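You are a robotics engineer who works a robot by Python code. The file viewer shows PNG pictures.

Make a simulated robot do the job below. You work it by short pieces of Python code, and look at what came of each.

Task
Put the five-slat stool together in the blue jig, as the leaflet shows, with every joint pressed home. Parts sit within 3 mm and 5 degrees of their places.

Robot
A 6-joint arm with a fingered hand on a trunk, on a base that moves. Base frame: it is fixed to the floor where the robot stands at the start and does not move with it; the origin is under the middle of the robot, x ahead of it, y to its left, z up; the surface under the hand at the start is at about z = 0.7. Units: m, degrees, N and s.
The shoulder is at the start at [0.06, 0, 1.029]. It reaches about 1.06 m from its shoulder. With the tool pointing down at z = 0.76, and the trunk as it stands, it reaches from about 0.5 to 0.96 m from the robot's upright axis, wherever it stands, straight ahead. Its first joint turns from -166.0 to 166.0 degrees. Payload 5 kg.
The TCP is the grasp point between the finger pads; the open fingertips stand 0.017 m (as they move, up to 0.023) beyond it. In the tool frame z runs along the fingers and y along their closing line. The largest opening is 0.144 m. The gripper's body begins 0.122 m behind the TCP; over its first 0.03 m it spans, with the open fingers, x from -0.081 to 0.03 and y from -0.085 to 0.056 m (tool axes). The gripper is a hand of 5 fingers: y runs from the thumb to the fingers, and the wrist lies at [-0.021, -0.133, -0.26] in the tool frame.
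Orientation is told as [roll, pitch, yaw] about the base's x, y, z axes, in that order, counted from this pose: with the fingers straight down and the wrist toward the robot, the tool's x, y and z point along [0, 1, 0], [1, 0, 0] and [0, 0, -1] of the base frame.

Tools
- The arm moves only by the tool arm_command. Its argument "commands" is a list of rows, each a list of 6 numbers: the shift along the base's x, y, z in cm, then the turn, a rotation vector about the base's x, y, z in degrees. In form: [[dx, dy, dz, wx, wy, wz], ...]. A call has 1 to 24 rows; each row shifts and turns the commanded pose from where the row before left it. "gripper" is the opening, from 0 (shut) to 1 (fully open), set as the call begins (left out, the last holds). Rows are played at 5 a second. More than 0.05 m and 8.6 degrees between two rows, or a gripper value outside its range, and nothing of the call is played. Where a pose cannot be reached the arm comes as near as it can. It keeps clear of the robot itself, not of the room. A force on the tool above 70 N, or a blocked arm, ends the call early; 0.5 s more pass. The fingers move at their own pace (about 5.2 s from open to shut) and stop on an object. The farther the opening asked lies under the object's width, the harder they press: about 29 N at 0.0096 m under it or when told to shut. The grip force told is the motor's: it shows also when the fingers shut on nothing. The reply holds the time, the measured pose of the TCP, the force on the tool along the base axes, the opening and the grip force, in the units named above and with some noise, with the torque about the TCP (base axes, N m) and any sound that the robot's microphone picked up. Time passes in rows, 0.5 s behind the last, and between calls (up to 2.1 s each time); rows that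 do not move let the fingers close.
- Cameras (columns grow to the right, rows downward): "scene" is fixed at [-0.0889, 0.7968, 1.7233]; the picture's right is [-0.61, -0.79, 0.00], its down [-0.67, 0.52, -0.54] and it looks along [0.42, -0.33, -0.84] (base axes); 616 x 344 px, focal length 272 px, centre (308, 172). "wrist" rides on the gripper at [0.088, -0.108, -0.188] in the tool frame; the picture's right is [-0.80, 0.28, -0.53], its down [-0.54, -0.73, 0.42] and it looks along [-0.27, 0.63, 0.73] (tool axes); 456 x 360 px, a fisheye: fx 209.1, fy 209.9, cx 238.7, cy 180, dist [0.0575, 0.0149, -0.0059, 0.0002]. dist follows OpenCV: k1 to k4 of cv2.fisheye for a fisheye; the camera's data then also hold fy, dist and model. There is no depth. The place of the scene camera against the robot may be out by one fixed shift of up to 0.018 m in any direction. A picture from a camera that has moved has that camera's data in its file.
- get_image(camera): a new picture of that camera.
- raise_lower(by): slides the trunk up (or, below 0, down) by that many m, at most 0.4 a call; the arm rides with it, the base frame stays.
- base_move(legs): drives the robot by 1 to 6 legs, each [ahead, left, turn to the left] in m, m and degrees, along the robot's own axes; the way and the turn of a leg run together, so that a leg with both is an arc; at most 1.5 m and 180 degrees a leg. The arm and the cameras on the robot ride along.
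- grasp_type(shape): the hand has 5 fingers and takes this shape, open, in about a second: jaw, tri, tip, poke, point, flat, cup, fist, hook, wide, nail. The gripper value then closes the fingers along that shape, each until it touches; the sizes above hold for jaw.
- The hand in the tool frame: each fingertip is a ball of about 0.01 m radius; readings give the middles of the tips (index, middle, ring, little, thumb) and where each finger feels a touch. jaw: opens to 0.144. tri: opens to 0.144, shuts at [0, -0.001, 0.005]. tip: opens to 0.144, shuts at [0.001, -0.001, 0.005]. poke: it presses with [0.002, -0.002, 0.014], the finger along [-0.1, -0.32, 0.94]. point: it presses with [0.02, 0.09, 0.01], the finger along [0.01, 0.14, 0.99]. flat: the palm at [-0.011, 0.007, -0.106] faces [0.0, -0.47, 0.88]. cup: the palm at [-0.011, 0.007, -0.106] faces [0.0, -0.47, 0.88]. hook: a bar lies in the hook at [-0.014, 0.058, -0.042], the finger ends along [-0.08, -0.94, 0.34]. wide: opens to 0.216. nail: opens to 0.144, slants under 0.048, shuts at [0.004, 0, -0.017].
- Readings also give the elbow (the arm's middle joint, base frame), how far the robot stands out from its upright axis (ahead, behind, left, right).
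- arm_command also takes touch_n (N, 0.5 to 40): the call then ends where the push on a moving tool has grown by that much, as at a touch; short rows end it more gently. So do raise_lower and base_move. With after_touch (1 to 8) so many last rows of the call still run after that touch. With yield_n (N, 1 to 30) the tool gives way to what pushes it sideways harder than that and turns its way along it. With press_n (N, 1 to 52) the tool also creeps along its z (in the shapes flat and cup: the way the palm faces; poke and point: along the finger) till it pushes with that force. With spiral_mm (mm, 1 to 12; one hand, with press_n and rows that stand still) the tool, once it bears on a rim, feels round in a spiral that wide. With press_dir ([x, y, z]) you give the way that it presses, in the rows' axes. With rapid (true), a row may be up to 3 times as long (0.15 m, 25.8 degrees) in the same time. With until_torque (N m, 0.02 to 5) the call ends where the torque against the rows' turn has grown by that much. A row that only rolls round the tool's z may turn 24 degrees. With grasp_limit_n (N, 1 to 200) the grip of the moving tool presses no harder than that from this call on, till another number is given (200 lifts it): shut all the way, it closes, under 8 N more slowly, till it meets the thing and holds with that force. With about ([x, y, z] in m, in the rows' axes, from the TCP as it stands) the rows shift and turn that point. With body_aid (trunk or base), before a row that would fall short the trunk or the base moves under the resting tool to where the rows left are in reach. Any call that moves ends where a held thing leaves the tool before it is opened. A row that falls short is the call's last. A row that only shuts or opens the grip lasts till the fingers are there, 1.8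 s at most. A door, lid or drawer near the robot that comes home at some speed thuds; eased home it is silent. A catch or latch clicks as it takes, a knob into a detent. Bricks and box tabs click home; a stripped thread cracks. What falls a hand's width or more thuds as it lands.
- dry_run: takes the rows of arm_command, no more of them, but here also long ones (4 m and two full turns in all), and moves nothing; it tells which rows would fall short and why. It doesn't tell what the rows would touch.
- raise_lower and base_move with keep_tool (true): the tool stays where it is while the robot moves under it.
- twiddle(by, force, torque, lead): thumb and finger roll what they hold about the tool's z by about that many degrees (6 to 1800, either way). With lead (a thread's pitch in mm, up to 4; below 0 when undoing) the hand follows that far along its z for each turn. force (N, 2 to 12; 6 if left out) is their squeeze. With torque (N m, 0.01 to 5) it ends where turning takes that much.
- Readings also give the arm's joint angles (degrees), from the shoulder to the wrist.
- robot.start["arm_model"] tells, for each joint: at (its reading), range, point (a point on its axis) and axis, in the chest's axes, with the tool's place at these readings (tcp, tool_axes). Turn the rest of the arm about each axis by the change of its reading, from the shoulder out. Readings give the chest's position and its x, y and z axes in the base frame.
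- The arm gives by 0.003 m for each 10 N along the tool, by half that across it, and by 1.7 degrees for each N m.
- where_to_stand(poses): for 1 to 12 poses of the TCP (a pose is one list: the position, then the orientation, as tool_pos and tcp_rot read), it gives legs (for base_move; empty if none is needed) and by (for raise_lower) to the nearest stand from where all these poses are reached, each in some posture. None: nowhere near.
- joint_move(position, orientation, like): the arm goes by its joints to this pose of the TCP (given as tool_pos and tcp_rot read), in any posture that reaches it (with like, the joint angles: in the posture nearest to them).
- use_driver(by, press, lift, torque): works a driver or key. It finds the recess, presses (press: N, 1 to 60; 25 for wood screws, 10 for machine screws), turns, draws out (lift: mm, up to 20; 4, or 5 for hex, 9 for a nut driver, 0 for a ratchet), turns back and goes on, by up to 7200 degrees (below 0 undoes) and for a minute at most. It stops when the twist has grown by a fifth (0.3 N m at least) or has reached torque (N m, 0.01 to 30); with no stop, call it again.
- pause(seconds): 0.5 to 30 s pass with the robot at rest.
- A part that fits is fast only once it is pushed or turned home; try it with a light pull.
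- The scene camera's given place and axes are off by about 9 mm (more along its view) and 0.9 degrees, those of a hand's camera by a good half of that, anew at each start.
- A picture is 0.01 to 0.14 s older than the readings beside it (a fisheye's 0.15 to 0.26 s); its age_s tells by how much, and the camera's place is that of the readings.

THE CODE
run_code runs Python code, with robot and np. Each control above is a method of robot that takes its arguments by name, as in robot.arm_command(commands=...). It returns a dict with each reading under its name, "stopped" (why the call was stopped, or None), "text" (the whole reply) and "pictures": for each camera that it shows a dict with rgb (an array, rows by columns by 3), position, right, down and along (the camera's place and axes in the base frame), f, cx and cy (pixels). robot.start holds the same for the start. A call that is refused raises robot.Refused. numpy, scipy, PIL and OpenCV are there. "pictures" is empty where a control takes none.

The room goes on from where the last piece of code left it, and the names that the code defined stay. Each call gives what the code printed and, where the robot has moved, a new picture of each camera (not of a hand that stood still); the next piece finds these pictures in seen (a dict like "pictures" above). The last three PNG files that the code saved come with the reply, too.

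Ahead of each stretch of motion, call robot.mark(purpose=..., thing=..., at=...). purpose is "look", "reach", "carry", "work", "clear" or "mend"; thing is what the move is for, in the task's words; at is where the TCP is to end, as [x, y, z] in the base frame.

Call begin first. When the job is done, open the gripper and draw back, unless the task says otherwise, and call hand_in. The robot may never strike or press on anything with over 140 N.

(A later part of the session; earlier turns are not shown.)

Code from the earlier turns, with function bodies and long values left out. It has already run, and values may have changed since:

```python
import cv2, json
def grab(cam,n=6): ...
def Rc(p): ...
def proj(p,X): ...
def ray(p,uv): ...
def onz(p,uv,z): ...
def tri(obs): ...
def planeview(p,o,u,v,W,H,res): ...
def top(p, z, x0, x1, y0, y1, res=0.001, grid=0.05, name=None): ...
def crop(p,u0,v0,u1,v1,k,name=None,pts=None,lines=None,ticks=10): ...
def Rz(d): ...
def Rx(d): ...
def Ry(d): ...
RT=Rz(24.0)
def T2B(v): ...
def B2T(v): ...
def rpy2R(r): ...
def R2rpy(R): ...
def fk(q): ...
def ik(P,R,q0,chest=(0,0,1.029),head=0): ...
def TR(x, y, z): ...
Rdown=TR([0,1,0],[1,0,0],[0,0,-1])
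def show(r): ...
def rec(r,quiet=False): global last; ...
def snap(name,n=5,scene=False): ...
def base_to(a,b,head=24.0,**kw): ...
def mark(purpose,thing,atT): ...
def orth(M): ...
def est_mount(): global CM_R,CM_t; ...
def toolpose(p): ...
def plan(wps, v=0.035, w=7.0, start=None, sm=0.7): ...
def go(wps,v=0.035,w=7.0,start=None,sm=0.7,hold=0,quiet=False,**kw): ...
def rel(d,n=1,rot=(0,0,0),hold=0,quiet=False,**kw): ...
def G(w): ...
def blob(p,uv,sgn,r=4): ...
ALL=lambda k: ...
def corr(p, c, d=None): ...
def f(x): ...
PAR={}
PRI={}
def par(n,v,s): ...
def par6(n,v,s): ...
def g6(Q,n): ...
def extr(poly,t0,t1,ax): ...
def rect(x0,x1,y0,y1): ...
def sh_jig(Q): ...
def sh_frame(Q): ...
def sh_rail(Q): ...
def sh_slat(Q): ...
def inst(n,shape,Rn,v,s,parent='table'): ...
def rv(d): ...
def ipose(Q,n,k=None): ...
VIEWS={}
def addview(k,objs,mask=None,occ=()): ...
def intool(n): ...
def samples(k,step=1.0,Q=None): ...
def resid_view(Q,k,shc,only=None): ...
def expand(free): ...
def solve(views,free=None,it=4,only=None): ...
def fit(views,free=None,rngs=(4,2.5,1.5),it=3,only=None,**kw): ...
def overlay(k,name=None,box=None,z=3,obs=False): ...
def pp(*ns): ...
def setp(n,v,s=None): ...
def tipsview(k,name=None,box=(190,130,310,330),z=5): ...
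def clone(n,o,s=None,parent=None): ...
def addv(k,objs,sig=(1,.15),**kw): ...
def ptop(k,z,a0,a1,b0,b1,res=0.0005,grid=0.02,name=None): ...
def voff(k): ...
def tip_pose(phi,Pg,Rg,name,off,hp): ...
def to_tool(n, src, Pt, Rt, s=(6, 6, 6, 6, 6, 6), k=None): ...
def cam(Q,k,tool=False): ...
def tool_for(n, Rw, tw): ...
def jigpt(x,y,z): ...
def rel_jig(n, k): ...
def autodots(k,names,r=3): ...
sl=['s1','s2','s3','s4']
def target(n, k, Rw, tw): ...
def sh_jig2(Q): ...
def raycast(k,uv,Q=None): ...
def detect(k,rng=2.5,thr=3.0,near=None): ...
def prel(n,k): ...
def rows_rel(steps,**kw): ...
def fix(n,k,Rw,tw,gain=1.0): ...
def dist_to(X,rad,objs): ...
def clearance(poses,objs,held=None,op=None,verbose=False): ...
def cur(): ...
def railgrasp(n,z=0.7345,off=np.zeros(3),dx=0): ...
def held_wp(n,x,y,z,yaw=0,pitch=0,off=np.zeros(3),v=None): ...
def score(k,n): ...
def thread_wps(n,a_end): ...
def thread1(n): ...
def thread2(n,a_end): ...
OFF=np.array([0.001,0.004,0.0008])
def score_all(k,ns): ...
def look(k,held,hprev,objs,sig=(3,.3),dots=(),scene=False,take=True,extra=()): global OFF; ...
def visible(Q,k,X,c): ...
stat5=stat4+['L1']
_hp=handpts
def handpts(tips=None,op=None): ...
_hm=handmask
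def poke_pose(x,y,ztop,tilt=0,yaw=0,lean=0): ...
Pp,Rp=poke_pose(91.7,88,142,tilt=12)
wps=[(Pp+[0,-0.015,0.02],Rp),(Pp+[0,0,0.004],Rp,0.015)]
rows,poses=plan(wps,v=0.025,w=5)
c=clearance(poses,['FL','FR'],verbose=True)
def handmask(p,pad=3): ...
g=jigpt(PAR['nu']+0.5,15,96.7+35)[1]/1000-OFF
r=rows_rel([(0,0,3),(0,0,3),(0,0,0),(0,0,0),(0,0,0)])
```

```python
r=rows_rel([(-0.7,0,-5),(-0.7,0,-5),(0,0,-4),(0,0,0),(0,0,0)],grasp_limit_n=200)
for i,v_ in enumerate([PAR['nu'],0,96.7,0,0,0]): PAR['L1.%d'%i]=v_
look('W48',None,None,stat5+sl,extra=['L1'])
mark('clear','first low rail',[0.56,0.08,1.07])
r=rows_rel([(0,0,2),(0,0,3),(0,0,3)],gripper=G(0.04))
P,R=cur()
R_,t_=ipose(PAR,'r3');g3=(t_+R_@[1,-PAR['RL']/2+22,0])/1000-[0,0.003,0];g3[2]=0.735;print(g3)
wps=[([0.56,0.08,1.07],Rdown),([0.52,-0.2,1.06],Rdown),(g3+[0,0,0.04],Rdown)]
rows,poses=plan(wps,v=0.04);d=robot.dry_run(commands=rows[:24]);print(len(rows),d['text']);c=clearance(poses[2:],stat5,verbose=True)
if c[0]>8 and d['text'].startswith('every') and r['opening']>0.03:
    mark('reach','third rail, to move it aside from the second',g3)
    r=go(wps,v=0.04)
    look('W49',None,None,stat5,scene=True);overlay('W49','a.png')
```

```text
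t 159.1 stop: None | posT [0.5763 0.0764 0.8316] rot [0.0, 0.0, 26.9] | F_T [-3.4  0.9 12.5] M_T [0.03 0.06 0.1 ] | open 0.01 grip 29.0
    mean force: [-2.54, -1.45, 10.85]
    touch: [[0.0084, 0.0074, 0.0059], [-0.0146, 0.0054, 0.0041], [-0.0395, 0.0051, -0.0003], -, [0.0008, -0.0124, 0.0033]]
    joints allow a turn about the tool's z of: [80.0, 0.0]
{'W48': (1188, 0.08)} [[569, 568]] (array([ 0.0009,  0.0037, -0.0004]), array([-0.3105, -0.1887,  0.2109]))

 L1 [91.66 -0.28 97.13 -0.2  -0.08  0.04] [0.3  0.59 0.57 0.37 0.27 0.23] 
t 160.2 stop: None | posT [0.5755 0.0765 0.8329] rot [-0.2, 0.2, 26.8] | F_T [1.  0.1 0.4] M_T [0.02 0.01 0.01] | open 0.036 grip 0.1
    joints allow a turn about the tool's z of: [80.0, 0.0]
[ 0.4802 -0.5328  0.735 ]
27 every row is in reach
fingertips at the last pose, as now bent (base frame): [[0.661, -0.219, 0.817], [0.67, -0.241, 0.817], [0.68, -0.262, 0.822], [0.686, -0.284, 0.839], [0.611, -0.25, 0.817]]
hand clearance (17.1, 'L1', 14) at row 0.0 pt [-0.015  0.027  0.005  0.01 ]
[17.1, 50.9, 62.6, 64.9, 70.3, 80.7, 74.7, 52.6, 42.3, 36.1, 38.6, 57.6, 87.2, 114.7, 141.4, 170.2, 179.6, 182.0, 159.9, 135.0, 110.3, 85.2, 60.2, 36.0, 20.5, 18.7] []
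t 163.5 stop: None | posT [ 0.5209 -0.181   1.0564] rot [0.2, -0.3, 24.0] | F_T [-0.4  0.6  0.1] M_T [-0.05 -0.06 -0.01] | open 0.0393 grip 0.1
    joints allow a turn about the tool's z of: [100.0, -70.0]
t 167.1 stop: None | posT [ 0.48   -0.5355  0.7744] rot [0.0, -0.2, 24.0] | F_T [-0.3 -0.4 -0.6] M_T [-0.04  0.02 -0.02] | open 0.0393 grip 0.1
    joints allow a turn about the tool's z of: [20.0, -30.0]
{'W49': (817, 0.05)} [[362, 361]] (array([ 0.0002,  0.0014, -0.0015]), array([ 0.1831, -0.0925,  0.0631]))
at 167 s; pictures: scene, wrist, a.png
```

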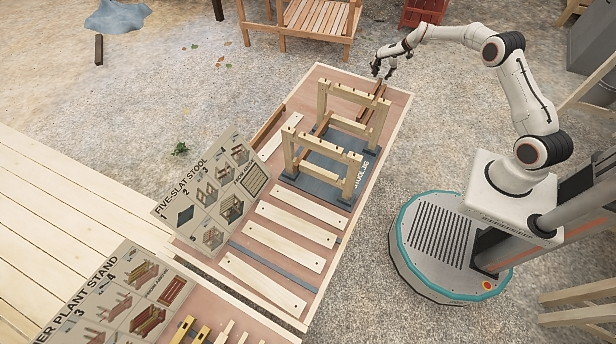

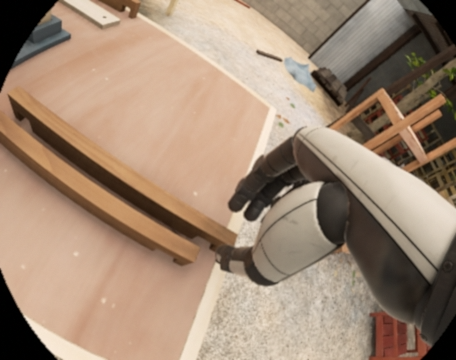

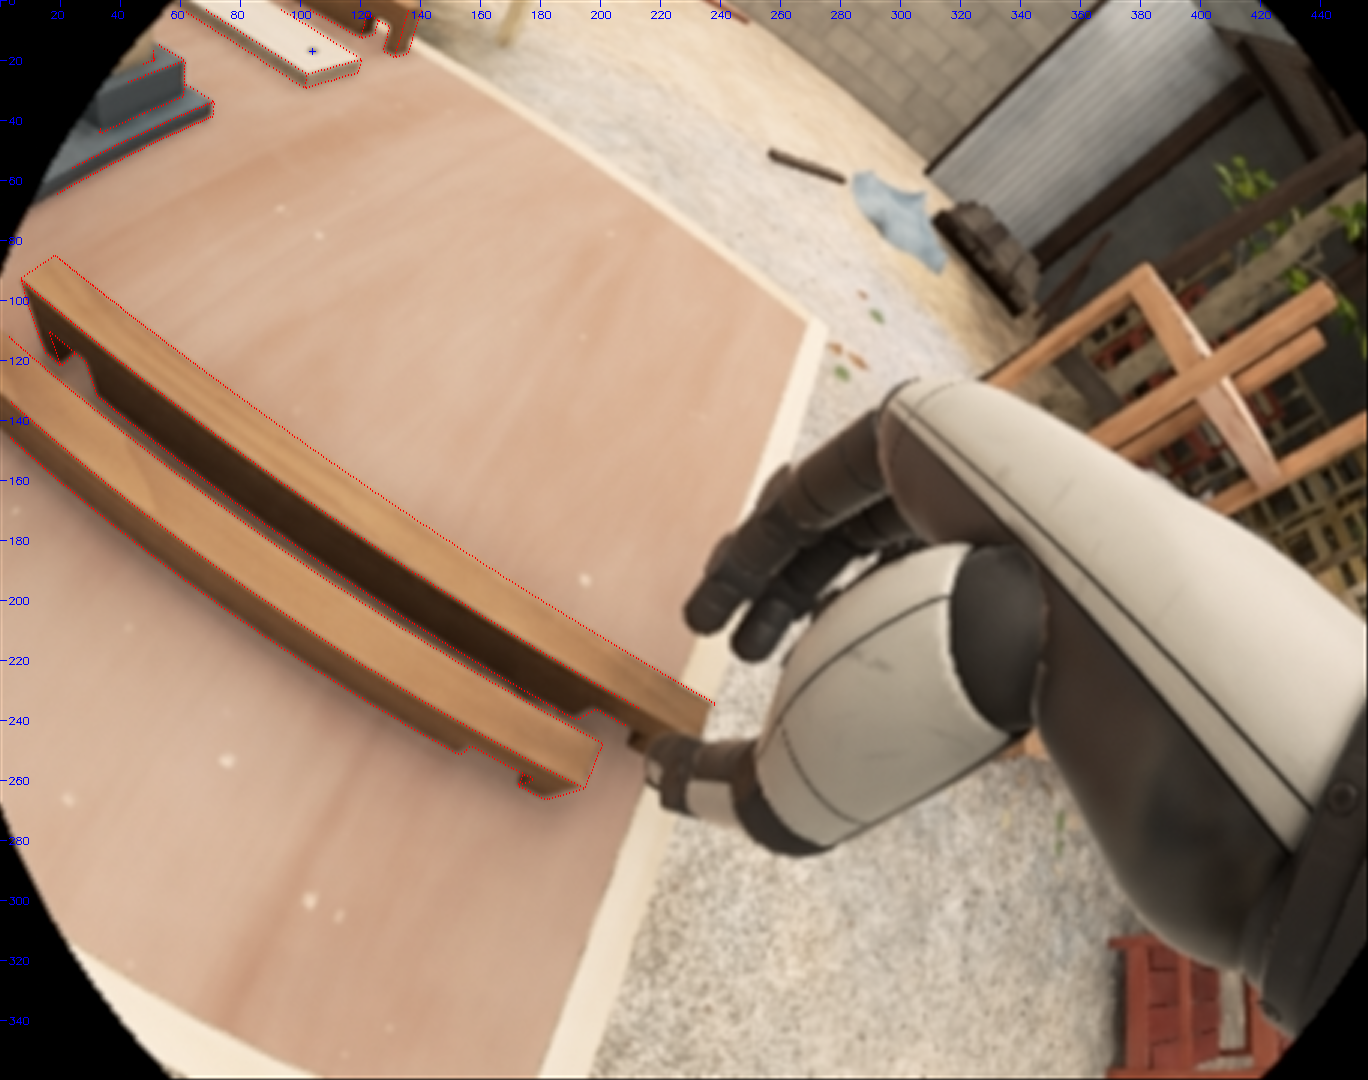

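```python
def delta_to(k,gm): return (np.array(gm)-VIEWS[k]['tool'][0]-voff(k)[0])*1000
gm=(t_+R_@[0.5,-PAR['RL']/2+22,0])/1000;gm[2]=0.7385
d=delta_to('W49',gm);print(d)
r=rows_rel([(d[0]/2,d[1]/2,d[2]*0.2),(d[0]/2,d[1]/2,d[2]*0.3),(0,0,d[2]*0.3),(0,0,d[2]*0.2)],touch_n=5,gripper=G(0.032))
if not r['stopped']:
    r=rel([0,0,0],1,gripper=0,hold=1)
    mark('work','third rail, slid aside from the second',gm+[0.035,0,0])
    P,R=cur();r=go([(P+[0.035,0.003,0.001],Rz(-1)@R)],v=0.012,start=(P,R))
    clone('r3b','r3');PAR['r3b.0']+=35;PAR['r3b.1']+=3;setp('r3b.0',PAR['r3b.0'])
    stat6=['jig','FL','FR','L1','r2','r4','s5']
    look('W50',None,None,stat6);VIEWS['W50']['objs'].append('r3b');print(fit(['W50'],['r3b'],rngs=(9,6,4,2,1.5)));pp('r3b');overlay('W50','a.png')
```

```text
[ -0.1019   2.1945 -32.5808]
t 168.8 stop: None | posT [ 0.4809 -0.5305  0.7416] rot [0.0, -0.2, 23.9] | F_T [0.7 0.3 0. ] M_T [-0.01  0.03 -0.02] | open 0.0308 grip 0.2
    joints allow a turn about the tool's z of: [20.0, -30.0]
t 170.7 stop: None | posT [ 0.4807 -0.5307  0.7419] rot [-0.1, -0.2, 24.0] | F_T [-0.2 -0.5  0.4] M_T [-0.02 -0.05 -0.05] | open 0.0119 grip 29.2
    mean force: [-0.07, 0.01, 0.3]
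    touch: [[0.0087, 0.0083, 0.0049], [-0.0166, 0.0078, 0.005], -, -, [-0.0001, -0.0108, 0.0042]]
    joints allow a turn about the tool's z of: [20.0, -30.0]
t 172.1 stop: None | posT [ 0.5147 -0.5281  0.7417] rot [0.3, 0.2, 23.2] | F_T [-0.5 -0.4  1. ] M_T [-0.02  0.04  0.06] | open 0.0113 grip 29.1
    touch: [[0.01, 0.0078, 0.0048], [-0.0155, 0.0072, 0.0053], -, -, [-0.0003, -0.0118, 0.0035]]
    joints allow a turn about the tool's z of: [20.0, -20.0]
{'W50': (352, 0.12)} [[144, 144]] (array([-0.002 ,  0.0034,  0.0017]), array([-0.2527, -0.2937, -0.0816]))
{'W50': (594, 0.09)}

 r3b [ 510.8  -377.99    0.      0.      0.      1.5 ] [0.1  0.45 0.   0.   0.   0.07]
at 172 s; pictures: scene, wrist, a.png
```

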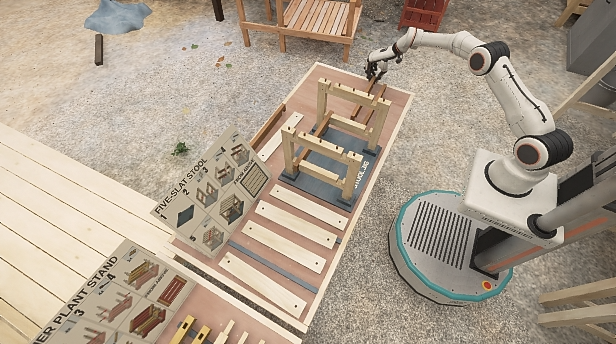

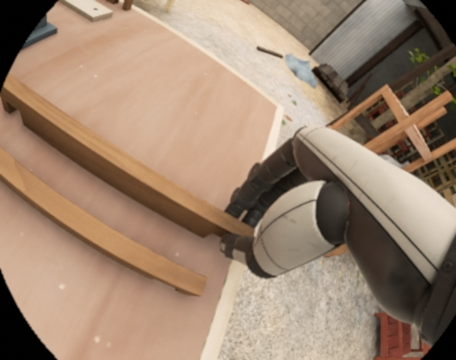

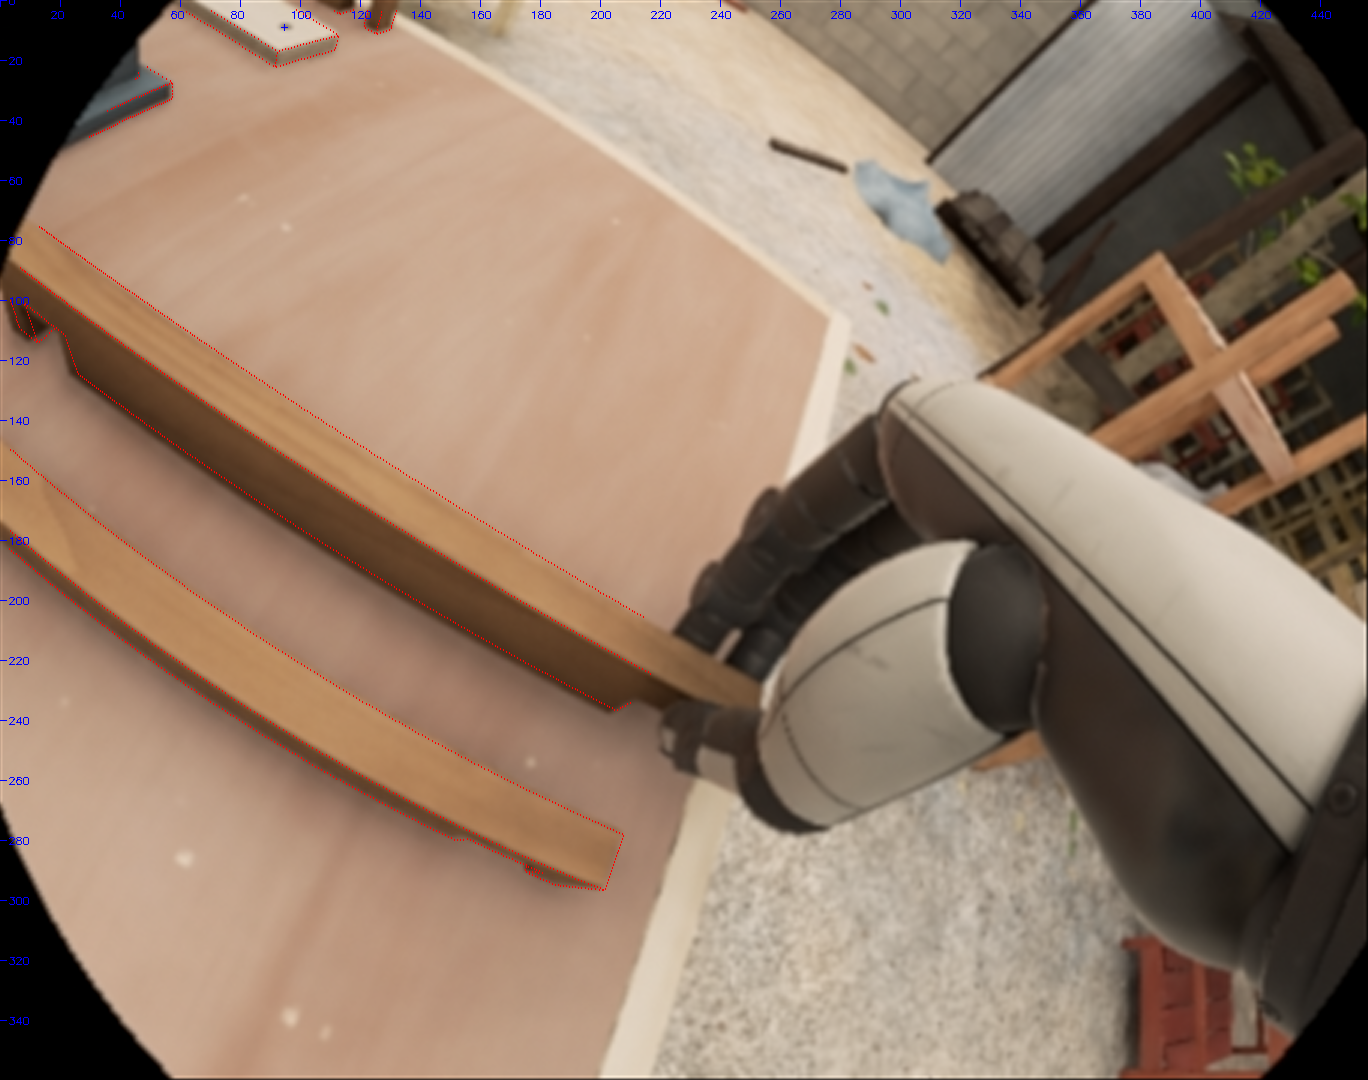

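```python
stat6=['jig','FL','FR','L1','r3b','r4','s5']
OFF=np.array([-0.0005,0.0028,0.0005])
g,Rg=railgrasp('r2',z=0.7365,off=OFF,dx=-1)
mark('reach','second low rail',g)
r=rows_rel([(0,0,0)],gripper=G(0.031))
P,R=cur()
r=go([(P+[0,0.005,0.04],R,0.02),(g+[0,-0.01,0.045],Rg),(g+[0,0,0.032],Rg,0.015)],v=0.035)
look('W51',None,None,stat6+['r2'],extra=['r3b'])
d=delta_to('W51',railgrasp('r2',z=0.7365,dx=-1)[0]);print(d)
if abs(d[0])<6:
    r=rows_rel([(d[0]*0.7,d[1]/2,d[2]*0.15),(d[0]*0.3,d[1]/2,d[2]*0.3),(0,0,d[2]*0.35),(0,0,d[2]*0.2)],touch_n=5)
    if not r['stopped']:
        r=rel([0,0,0],1,gripper=0,hold=1)
        look('W52','r2h0','r1h3',stat6);overlay('W52','a.png')
```

```text
t 173.4 stop: None | posT [ 0.5149 -0.5283  0.7413] rot [0.3, 0.1, 23.1] | F_T [ 0.3  0.2 -0.3] M_T [0.   0.03 0.01] | open 0.0294 grip 0.1
    mean force: [-0.52, -0.04, 0.57]
    joints allow a turn about the tool's z of: [20.0, -20.0]
t 176.3 stop: None | posT [ 0.4411 -0.3371  0.7693] rot [-0.3, -0.4, 24.2] | F_T [0.4 0.7 0.9] M_T [-0.01 -0.01 -0.01] | open 0.0314 grip 0.0
    joints allow a turn about the tool's z of: [10.0, -90.0]
{'W51': (838, 0.07)} [[467, 466]] (array([0.0008, 0.0036, 0.0008]), array([-0.2104, -0.0718,  0.0357]))

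 r3b [ 510.95 -376.5     0.      0.      0.      1.36] [0.38 0.22 0.   0.   0.   0.17] 
[ -2.2064  -1.5798 -33.4369]
t 178.0 stop: None | posT [ 0.4381 -0.3376  0.7353] rot [-0.2, -0.4, 24.2] | F_T [0.4 0.1 0.8] M_T [ 0.04  0.   -0.01] | open 0.0314 grip 0.1
    joints allow a turn about the tool's z of: [20.0, -90.0]
t 179.9 stop: None | posT [ 0.438  -0.3377  0.7353] rot [-0.1, -0.4, 24.3] | F_T [ 0.4  0.  -0.7] M_T [ 0.12  0.01 -0.05] | open 0.0121 grip 28.9
    mean force: [0.15, -0.13, 0.38]
    touch: [[0.0088, 0.0086, 0.0057], [-0.015, 0.0077, 0.0049], [-0.038, 0.0082, -0.0001], -, [0.0008, -0.0105, 0.0037]]
    joints allow a turn about the tool's z of: [20.0, -90.0]
{'W52': (789, 0.05)} [[345, 345], [109, 110, 109]] (array([0.0001, 0.004 , 0.    ]), array([-0.2708, -0.0983,  0.0975]))
   in hand [-6.4   0.37 34.93  0.66  0.05  1.99]
r2h0 W52 in jig: [ -46.86 -416.55    0.26] [-0.19  0.09 -1.87]
at 180 s; pictures: scene, wrist, a.png
```

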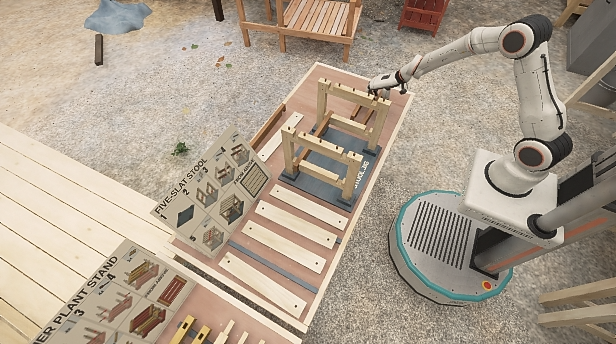

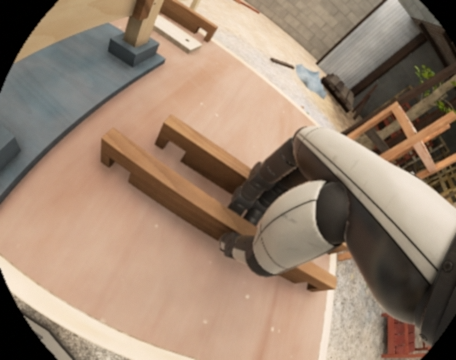

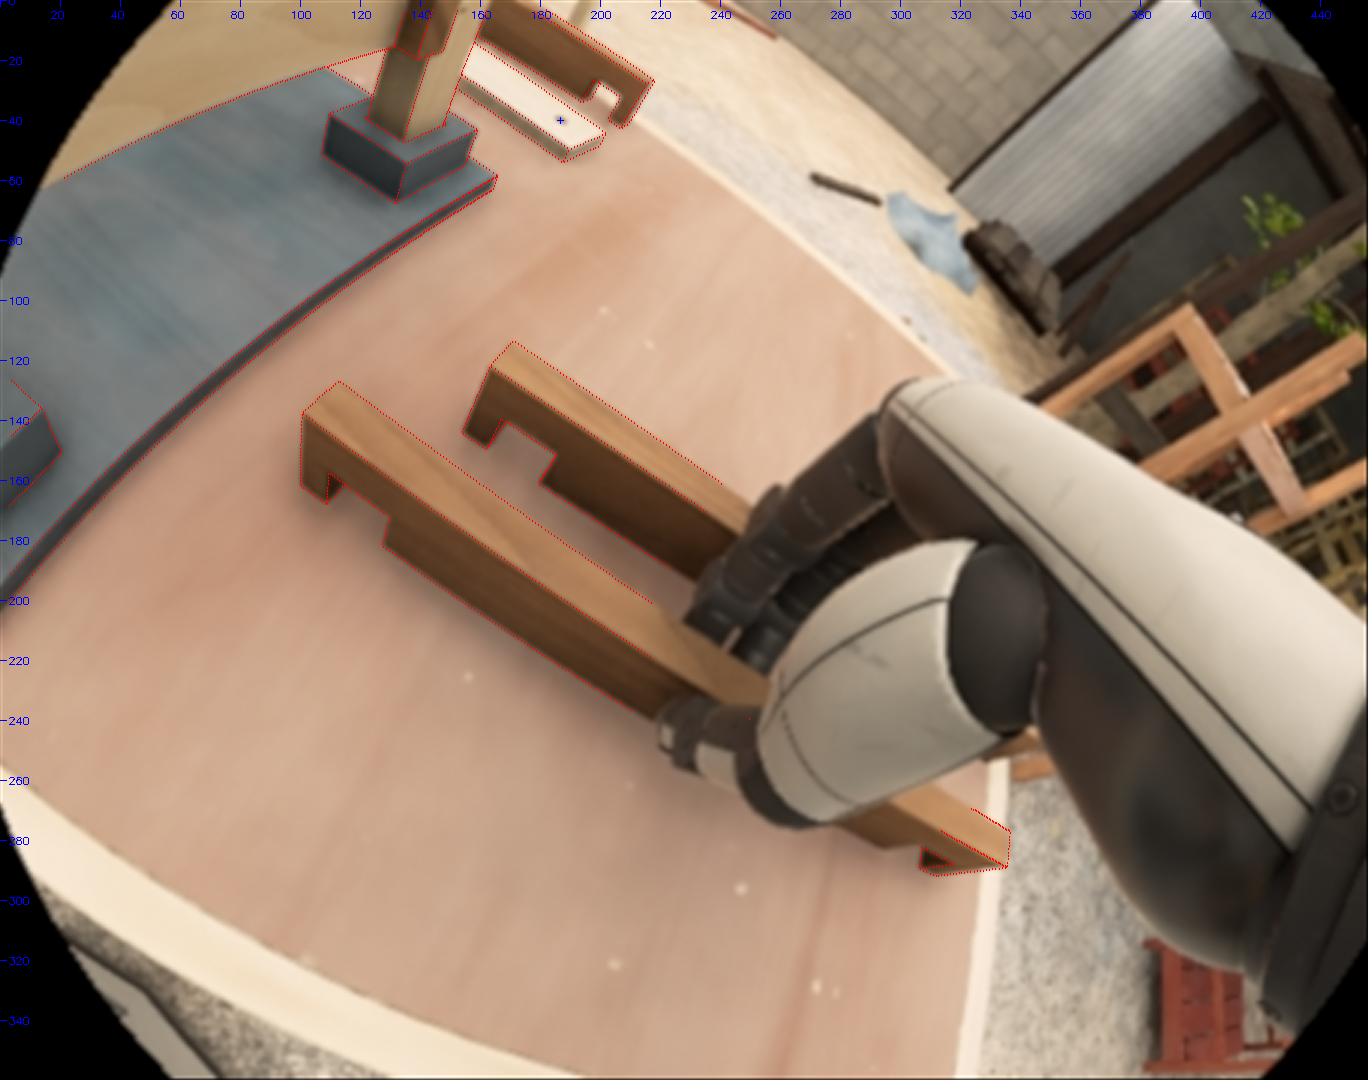

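```python
OFF=np.array([0.0015,0.0045,0.0008])
P,R=cur();clone('r2h1','r2h0');PAR['r2h1.5']=3.5
mark('carry','second low rail',held_wp('r2h1',-PAR['nu'],0,97,off=OFF)[0])
wps=[(P+[-0.002,0,0.03],R,0.015)]+thread1('r2h1')
rows,poses=plan(wps,v=0.032,w=6);d=robot.dry_run(commands=rows[:24]);print(len(rows),d['text']);c=clearance(poses[1:],stat6,'r2h1')
if min(c)>12 and d['text'].startswith('every'):
    r=go(wps,v=0.032,w=6)
    look('W53','r2h2','r2h1',stat6+sl,extra=['FL','FR']);overlay('W53','a.png')
    wps=thread2('r2h2',-PAR['nu']);rows,poses=plan(wps,v=0.022,w=5);d=robot.dry_run(commands=rows);print(len(rows),d['text']);c=clearance(poses,stat6,'r2h2',verbose=True)
```

```text
24 every row is in reach
fingertips at the last pose, as now bent (base frame): [[0.27, 0.154, 0.907], [0.267, 0.13, 0.908], [0.264, 0.107, 0.914], [0.259, 0.086, 0.931], [0.235, 0.151, 0.909]]
hand clearance (21.5, 'FR', 36) at row 20.3 pt [-0.039  0.045 -0.045  0.013]
held clearance (37.3, 'FL', 113) at row 23.0
t 185.8 stop: None | posT [0.2889 0.0305 0.9129] rot [-0.4, -0.3, -7.1] | F_T [ 0.1 -0.8 -1.6] M_T [-0.01 -0.01  0.  ] | open 0.0121 grip 29.1
    touch: [[0.0077, 0.0091, 0.0057], [-0.0145, 0.0078, 0.0056], [-0.0386, 0.0068, 0.0001], -, [-0.0001, -0.0104, 0.0038]]
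    joints allow a turn about the tool's z of: [170.0, -30.0]
{'W53': (1221, 0.07)} [[574, 574], [122, 122, 122]] (array([0.0025, 0.0042, 0.0009]), array([-0.1104, -0.0269,  0.0624]))

 FL [ -0.69 144.44  11.73   0.13   0.03   0.02] [0.38 0.2  0.27 0.07 0.06 0.07] 
 FR [  -0.92 -145.33   12.55    0.04   -0.03   -0.12] [0.68 0.41 0.39 0.14 0.1  0.12] 
   in hand [-7.75  0.39 35.29  0.11 -1.1   2.87]
r2h2 W53 in jig: [-197.53  -46.39  177.53] [ -1.56   0.14 -33.97]
17 every row is in reach
fingertips at the last pose, as now bent (base frame): [[0.338, 0.247, 0.879], [0.349, 0.227, 0.88], [0.359, 0.205, 0.884], [0.367, 0.185, 0.901], [0.312, 0.225, 0.881]]
hand clearance (23.5, 'FR', 49) at row 1.7 pt [-0.06   0.045 -0.045  0.013]
held clearance (5.3, 'FR', 228) at row 17.0
[27.4, 25.3, 23.6, 31.1, 45.5, 60.9, 47.1, 33.3, 28.4, 28.7, 29.9, 32.5, 42.2, 61.7, 76.4, 63.3, 54.2, 51.1] [34.4, 31.0, 25.3, 26.9, 29.6, 32.8, 34.1, 34.7, 23.9, 18.2, 17.4, 22.3, 30.6, 30.8, 24.8, 15.4, 7.8, 5.3]
at 186 s; pictures: scene, wrist, a.png
```

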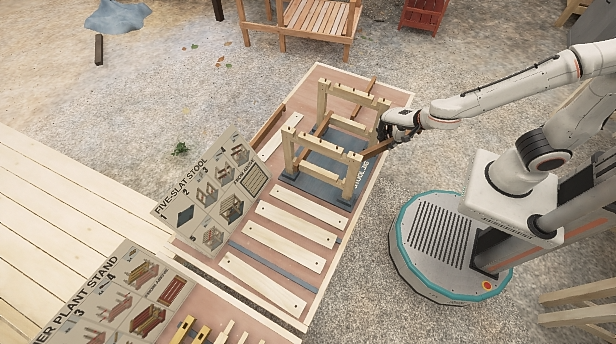

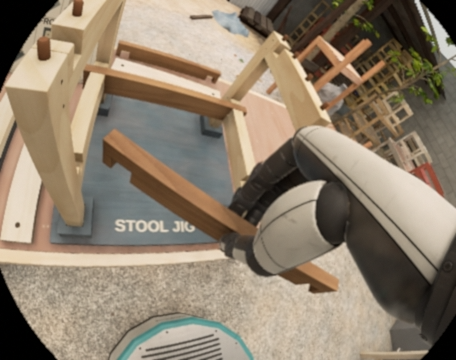

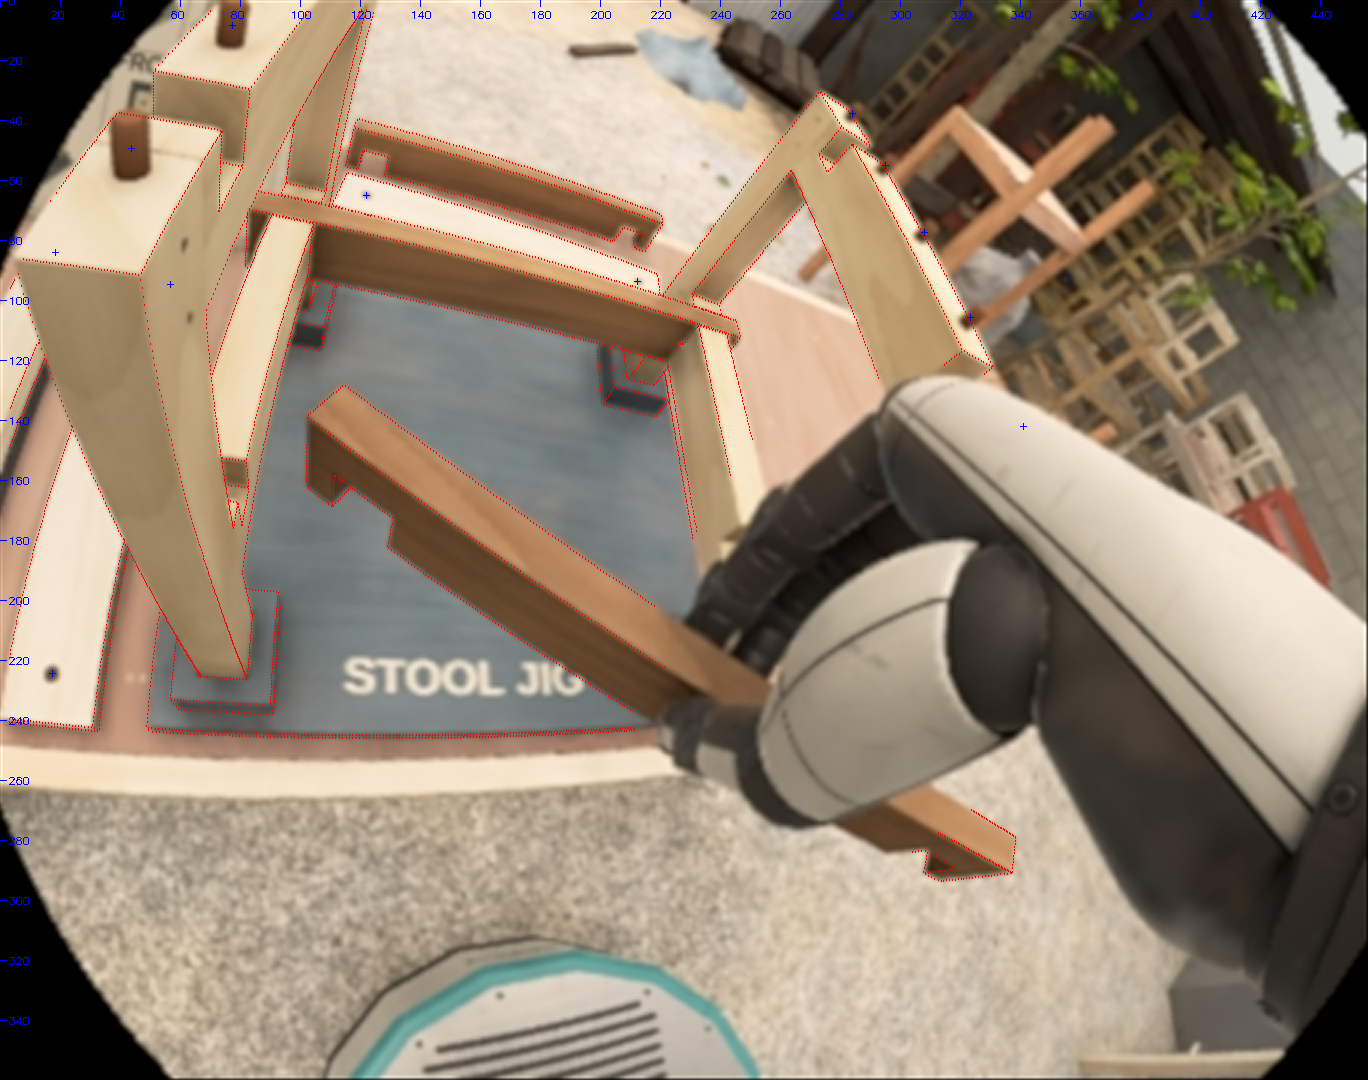

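```python
def mate(u,h):
    Rj,tj=ipose(PAR,'jig');ps=[]
    for f_ in('FR','FL'):
        R_,t_=ipose(PAR,f_);ps.append(Rj.T@(t_+R_@[u,0,h]-tj))
    d=ps[1]-ps[0];print('   mate',ps[0].round(1),ps[1].round(1))
    return Rz(np.degrees(np.arctan2(-d[0],d[1]))),(ps[0]+ps[1])/2
wps[-1]=held_wp('r2h2',-PAR['nu']+1,0,150,0,off=OFF,v=0.02)
r=go(wps,v=0.022,w=5,hold=1)
R_,t_=look('W54','r2h3','r2h2',stat6+sl,extra=['FL','FR']);overlay('W54','a.png')
Rm,tm=mate(-PAR['nu'],PAR['h1']+PAR['rh']-10);print(fix('r2h3','W54',Rm,[tm[0],tm[1],145]))
```

```text
t 189.6 stop: None | posT [0.394  0.0784 0.8864] rot [1.1, -0.2, 26.8] | F_T [-0.1  0.1 -1.7] M_T [ 0.    0.03 -0.01] | open 0.0123 grip 29.0
    touch: [[0.0092, 0.0088, 0.0051], [-0.0149, 0.0076, 0.0049], [-0.0394, 0.0074, -0.0001], -, [0.0001, -0.0101, 0.0037]]
    joints allow a turn about the tool's z of: [0.0, 0.0]
{'W54': (1279, 0.08)} [[689, 689], [87, 87, 87]] (array([ 0.0017,  0.003 , -0.0008]), array([ 0.1765, -0.3722,  0.1577]))

 FL [ -0.05 144.92  11.23   0.35  -0.04   0.08] [0.3  0.19 0.16 0.05 0.04 0.04] 
 FR [  -0.72 -145.34   11.5    -0.01   -0.06   -0.33] [0.46 1.26 0.48 0.31 0.11 0.18] 
   in hand [-4.01  0.16 34.94  0.07 -1.15  1.63]
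r2h3 W54 in jig: [-86.59   3.74 150.56] [ 0.18 -0.53  1.12]
   mate [ -92.6 -144.8  131.8] [-91.9 144.1 131.6]
[-5.2477 -3.999  -5.5662 -0.1784  0.5329 -1.2642]
at 190 s; pictures: scene, wrist, a.png
```

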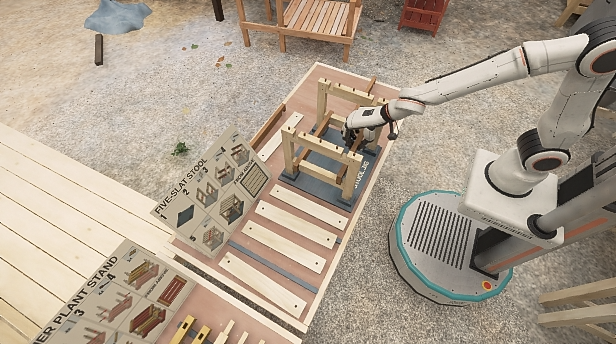

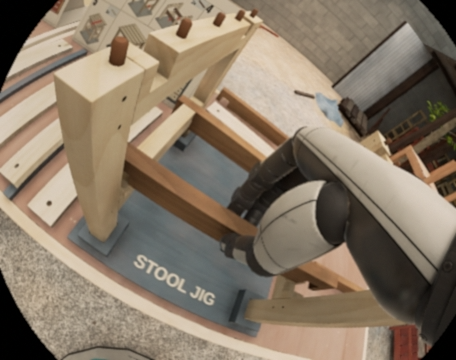

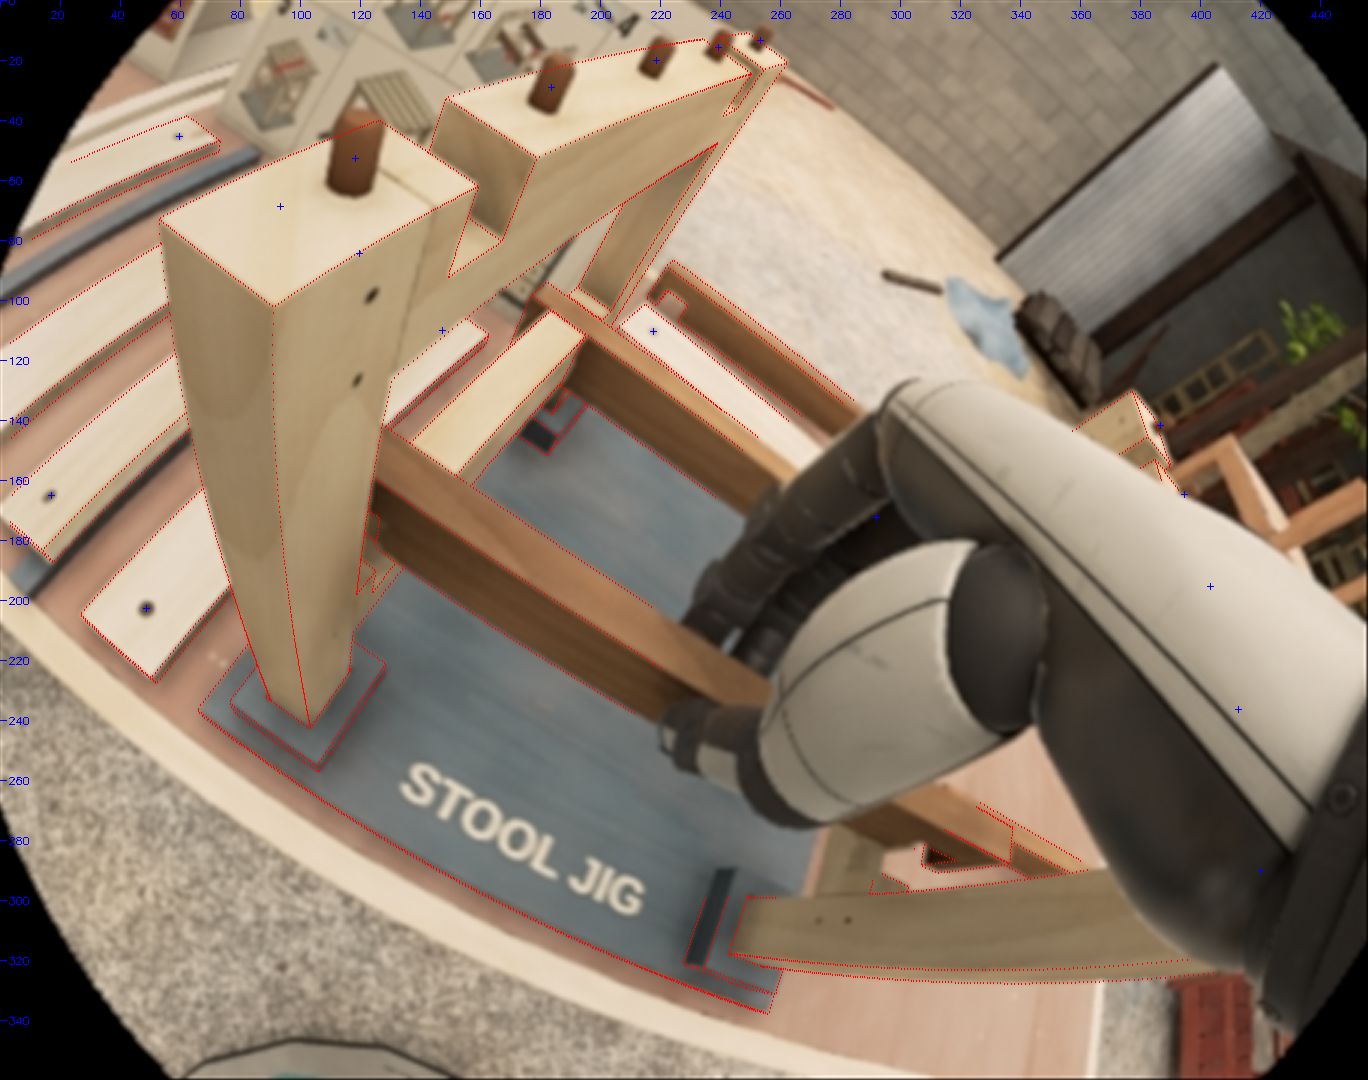

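```python
PRI['r2h2.0']=(PAR['r2h2.0'],0.4)
R_,t_=look('W54','r2h3','r2h2',stat6+sl,take=False)
d=fix('r2h3','W54',Rm,[tm[0],tm[1],146]);print(d)
r=rows_rel([d/2,d/2,(0,0,0)])
R_,t_=look('W55','r2h4','r2h3',stat6+sl)
d=fix('r2h4','W55',Rm,[tm[0],tm[1],t_[2]]);print(d);d[3:]*=0.6;d[:2]*=0.8
mark('work','second low rail',held_wp('r2h4',-PAR['nu'],0,96.5,off=OFF)[0])
r=rows_rel([d]+[(0,0,-5)]*10,touch_n=6)
R_,t_=look('W56','r2h5','r2h4',stat6+sl);overlay('W56','a.png');
```

```text
{'W54': (1282, 0.08)} [[714, 714], [87, 87, 87]] (array([ 0.0017,  0.003 , -0.0008]), array([ 0.1762, -0.3722,  0.1563]))
   in hand [-7.76  0.57 35.92  0.09 -0.48  1.29]
r2h3 W54 in jig: [-85.98   0.05 149.5 ] [ 0.85 -0.5   1.46]
[-5.7457  0.1372 -3.5969 -0.854   0.4991 -1.6096]
t 190.4 stop: None | posT [0.3893 0.0788 0.8812] rot [0.3, 0.2, 25.4] | F_T [ 0.8  0.8 -1.8] M_T [0.01 0.03 0.05] | open 0.0126 grip 28.7
    touch: [[0.0079, 0.0089, 0.0047], [-0.0145, 0.0077, 0.0048], [-0.0395, 0.0065, 0.0002], -, [-0.0015, -0.0113, 0.0039]]
    joints allow a turn about the tool's z of: [210.0, 0.0]
{'W55': (1244, 0.07)} [[718, 718], [75, 77, 78]] (array([0.0017, 0.0022, 0.001 ]), array([ 0.1532, -0.1168,  0.142 ]))
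   in hand [-7.76  0.4  35.57  0.08 -0.53  1.4 ]
r2h4 W55 in jig: [-93.29  -1.19 146.55] [-0.04  0.17 -0.01]
[ 0.9498  0.8053  0.0032  0.0386 -0.17   -0.1331]
t 192.6 stop: stopped in row 8: the force on the tool changed by as much as was asked; the commanded pose now lies on the row's line, as far along as the tool got | posT [0.3888 0.08   0.8551] rot [0.4, 0.2, 25.5] | F_T [ 1.1 -0.9  0. ] M_T [-0.    0.02  0.04] | open 0.0128 grip 29.0
    touch: [[0.0082, 0.009, 0.0041], [-0.0155, 0.0084, 0.005], [-0.0384, 0.0085, 0.0003], -, [-0.0005, -0.0109, 0.0032]]
    joints allow a turn about the tool's z of: [210.0, 0.0]
    stopped in row 8: the force on the tool changed by as much as was asked; the commanded pose now lies on the row's line, as far along as the tool got
{'W56': (1152, 0.15)} [[482, 516], [79, 79, 79]] (array([ 0.0013, -0.0001, -0.0013]), array([ 0.41  , -0.0483,  0.1961]))
   in hand [-7.76  0.42 35.82 -0.34 -0.36  0.87]
r2h5 W56 in jig: [-93.37  -1.49 117.99] [ 0.32 -0.23  0.58]
at 193 s; pictures: scene, wrist, a.png
```

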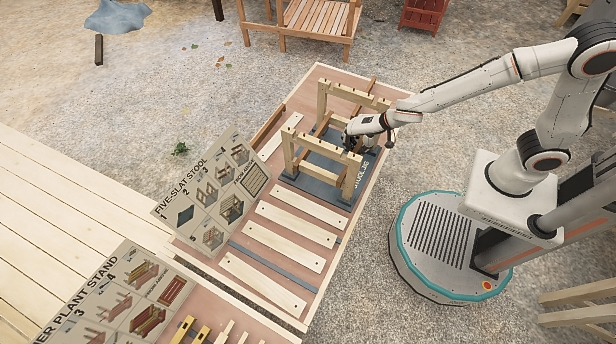

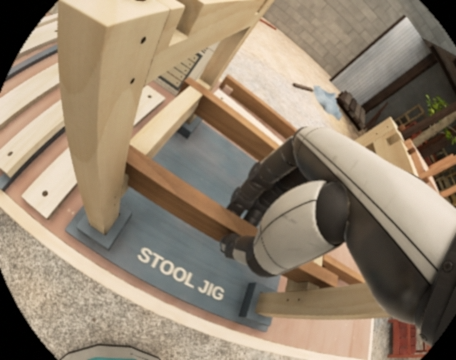

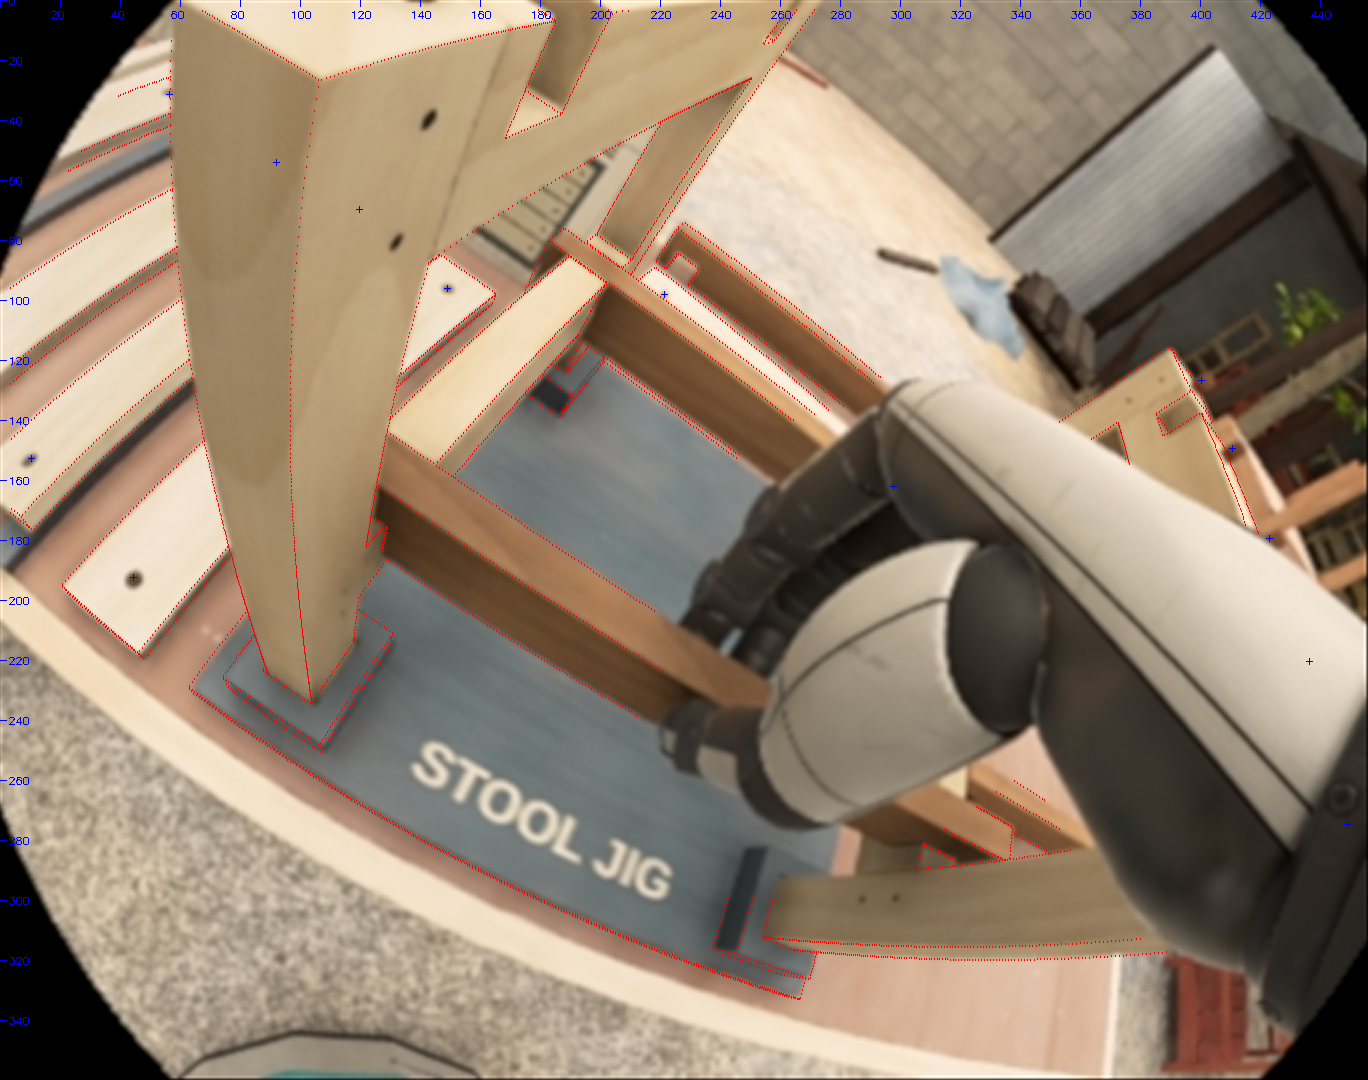

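```python
print(fit(['W56'],['vW56','FL','FR','r2h5'],rngs=(3,2,1.5,1.5)));pp('FL','FR');print(voff('W56'))
R_,t_=prel('r2h5','W56');Rm,tm=mate(-PAR['nu'],PAR['h1']+PAR['rh']-10)
print([(t_+R_@[0,s_*PAR['Lc']/2,15]).round(1) for s_ in(-1,1)],fix('r2h5','W56',Rm,[tm[0],tm[1],t_[2]]))
```

```text
{'W56': (1155, 0.08)}

 FL [  0.39 145.05  11.05  -0.16  -0.03   0.07] [0.32 0.17 0.19 0.04 0.05 0.05] 
 FR [  -0.26 -144.88   11.53    0.22   -0.01   -0.12] [0.46 1.1  0.38 0.28 0.12 0.16] 
(array([ 0.0013,  0.0016, -0.0006]), array([ 0.1227, -0.0285,  0.1255]))
r2h5 W56 in jig: [-93.35   0.04 118.72] [ 0.05 -0.21  0.52]
   mate [ -92.  -145.1  131.9] [-91.4 145.3 131.4]
[array([ -92.1, -145.2,  133.6]), array([-94.7, 145.2, 133.8])] [ 1.8254  0.0701 -0.0051 -0.0505  0.2072 -0.6343]
at 193 s; pictures: none, as the robot has not moved
```

```python
r=rows_rel([(1.0,0,0.5,0,0,-0.4),(1.0,0,0,0,0,-0.4),(0,0,-2)]+[(0,0,-4.5)]*5,touch_n=8)
R_,t_=look('W57','r2h6','r2h5',stat6+sl,extra=['FL','FR']);overlay('W57','a.png');
```

```text
t 194.2 stop: stopped in row 5: the force on the tool changed by as much as was asked; the commanded pose now lies on the row's line, as far along as the tool got | posT [0.3907 0.0804 0.8546] rot [0.2, 0.3, 24.3] | F_T [ 2.1 -0.8 -0.7] M_T [-0.04 -0.02 -0.03] | open 0.0121 grip 29.2
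    touch: [[0.0104, 0.007, 0.0054], [-0.0154, 0.0072, 0.0051], [-0.0397, 0.0064, 0.0], -, [-0.0009, -0.0121, 0.0045]]
    joints allow a turn about the tool's z of: [210.0, 0.0]
    stopped in row 5: the force on the tool changed by as much as was asked; the commanded pose now lies on the row's line, as far along as the tool got
{'W57': (1107, 0.07)} [[570, 570], [79, 79, 79]] (array([ 0.0009,  0.0012, -0.0003]), array([-0.0045, -0.0519,  0.3074]))

 FL [  0.38 144.95  10.97   0.08  -0.02   0.05] [0.31 0.17 0.19 0.04 0.05 0.05] 
 FR [  -0.34 -144.85   11.59    0.13    0.01   -0.2 ] [0.45 1.09 0.37 0.28 0.12 0.15] 
   in hand [-7.76  0.4  36.1  -0.53 -1.47  0.69]
r2h6 W57 in jig: [-91.77  -0.02 117.26] [-1.18 -0.3  -0.28]
at 194 s; pictures: scene, wrist, a.png
```

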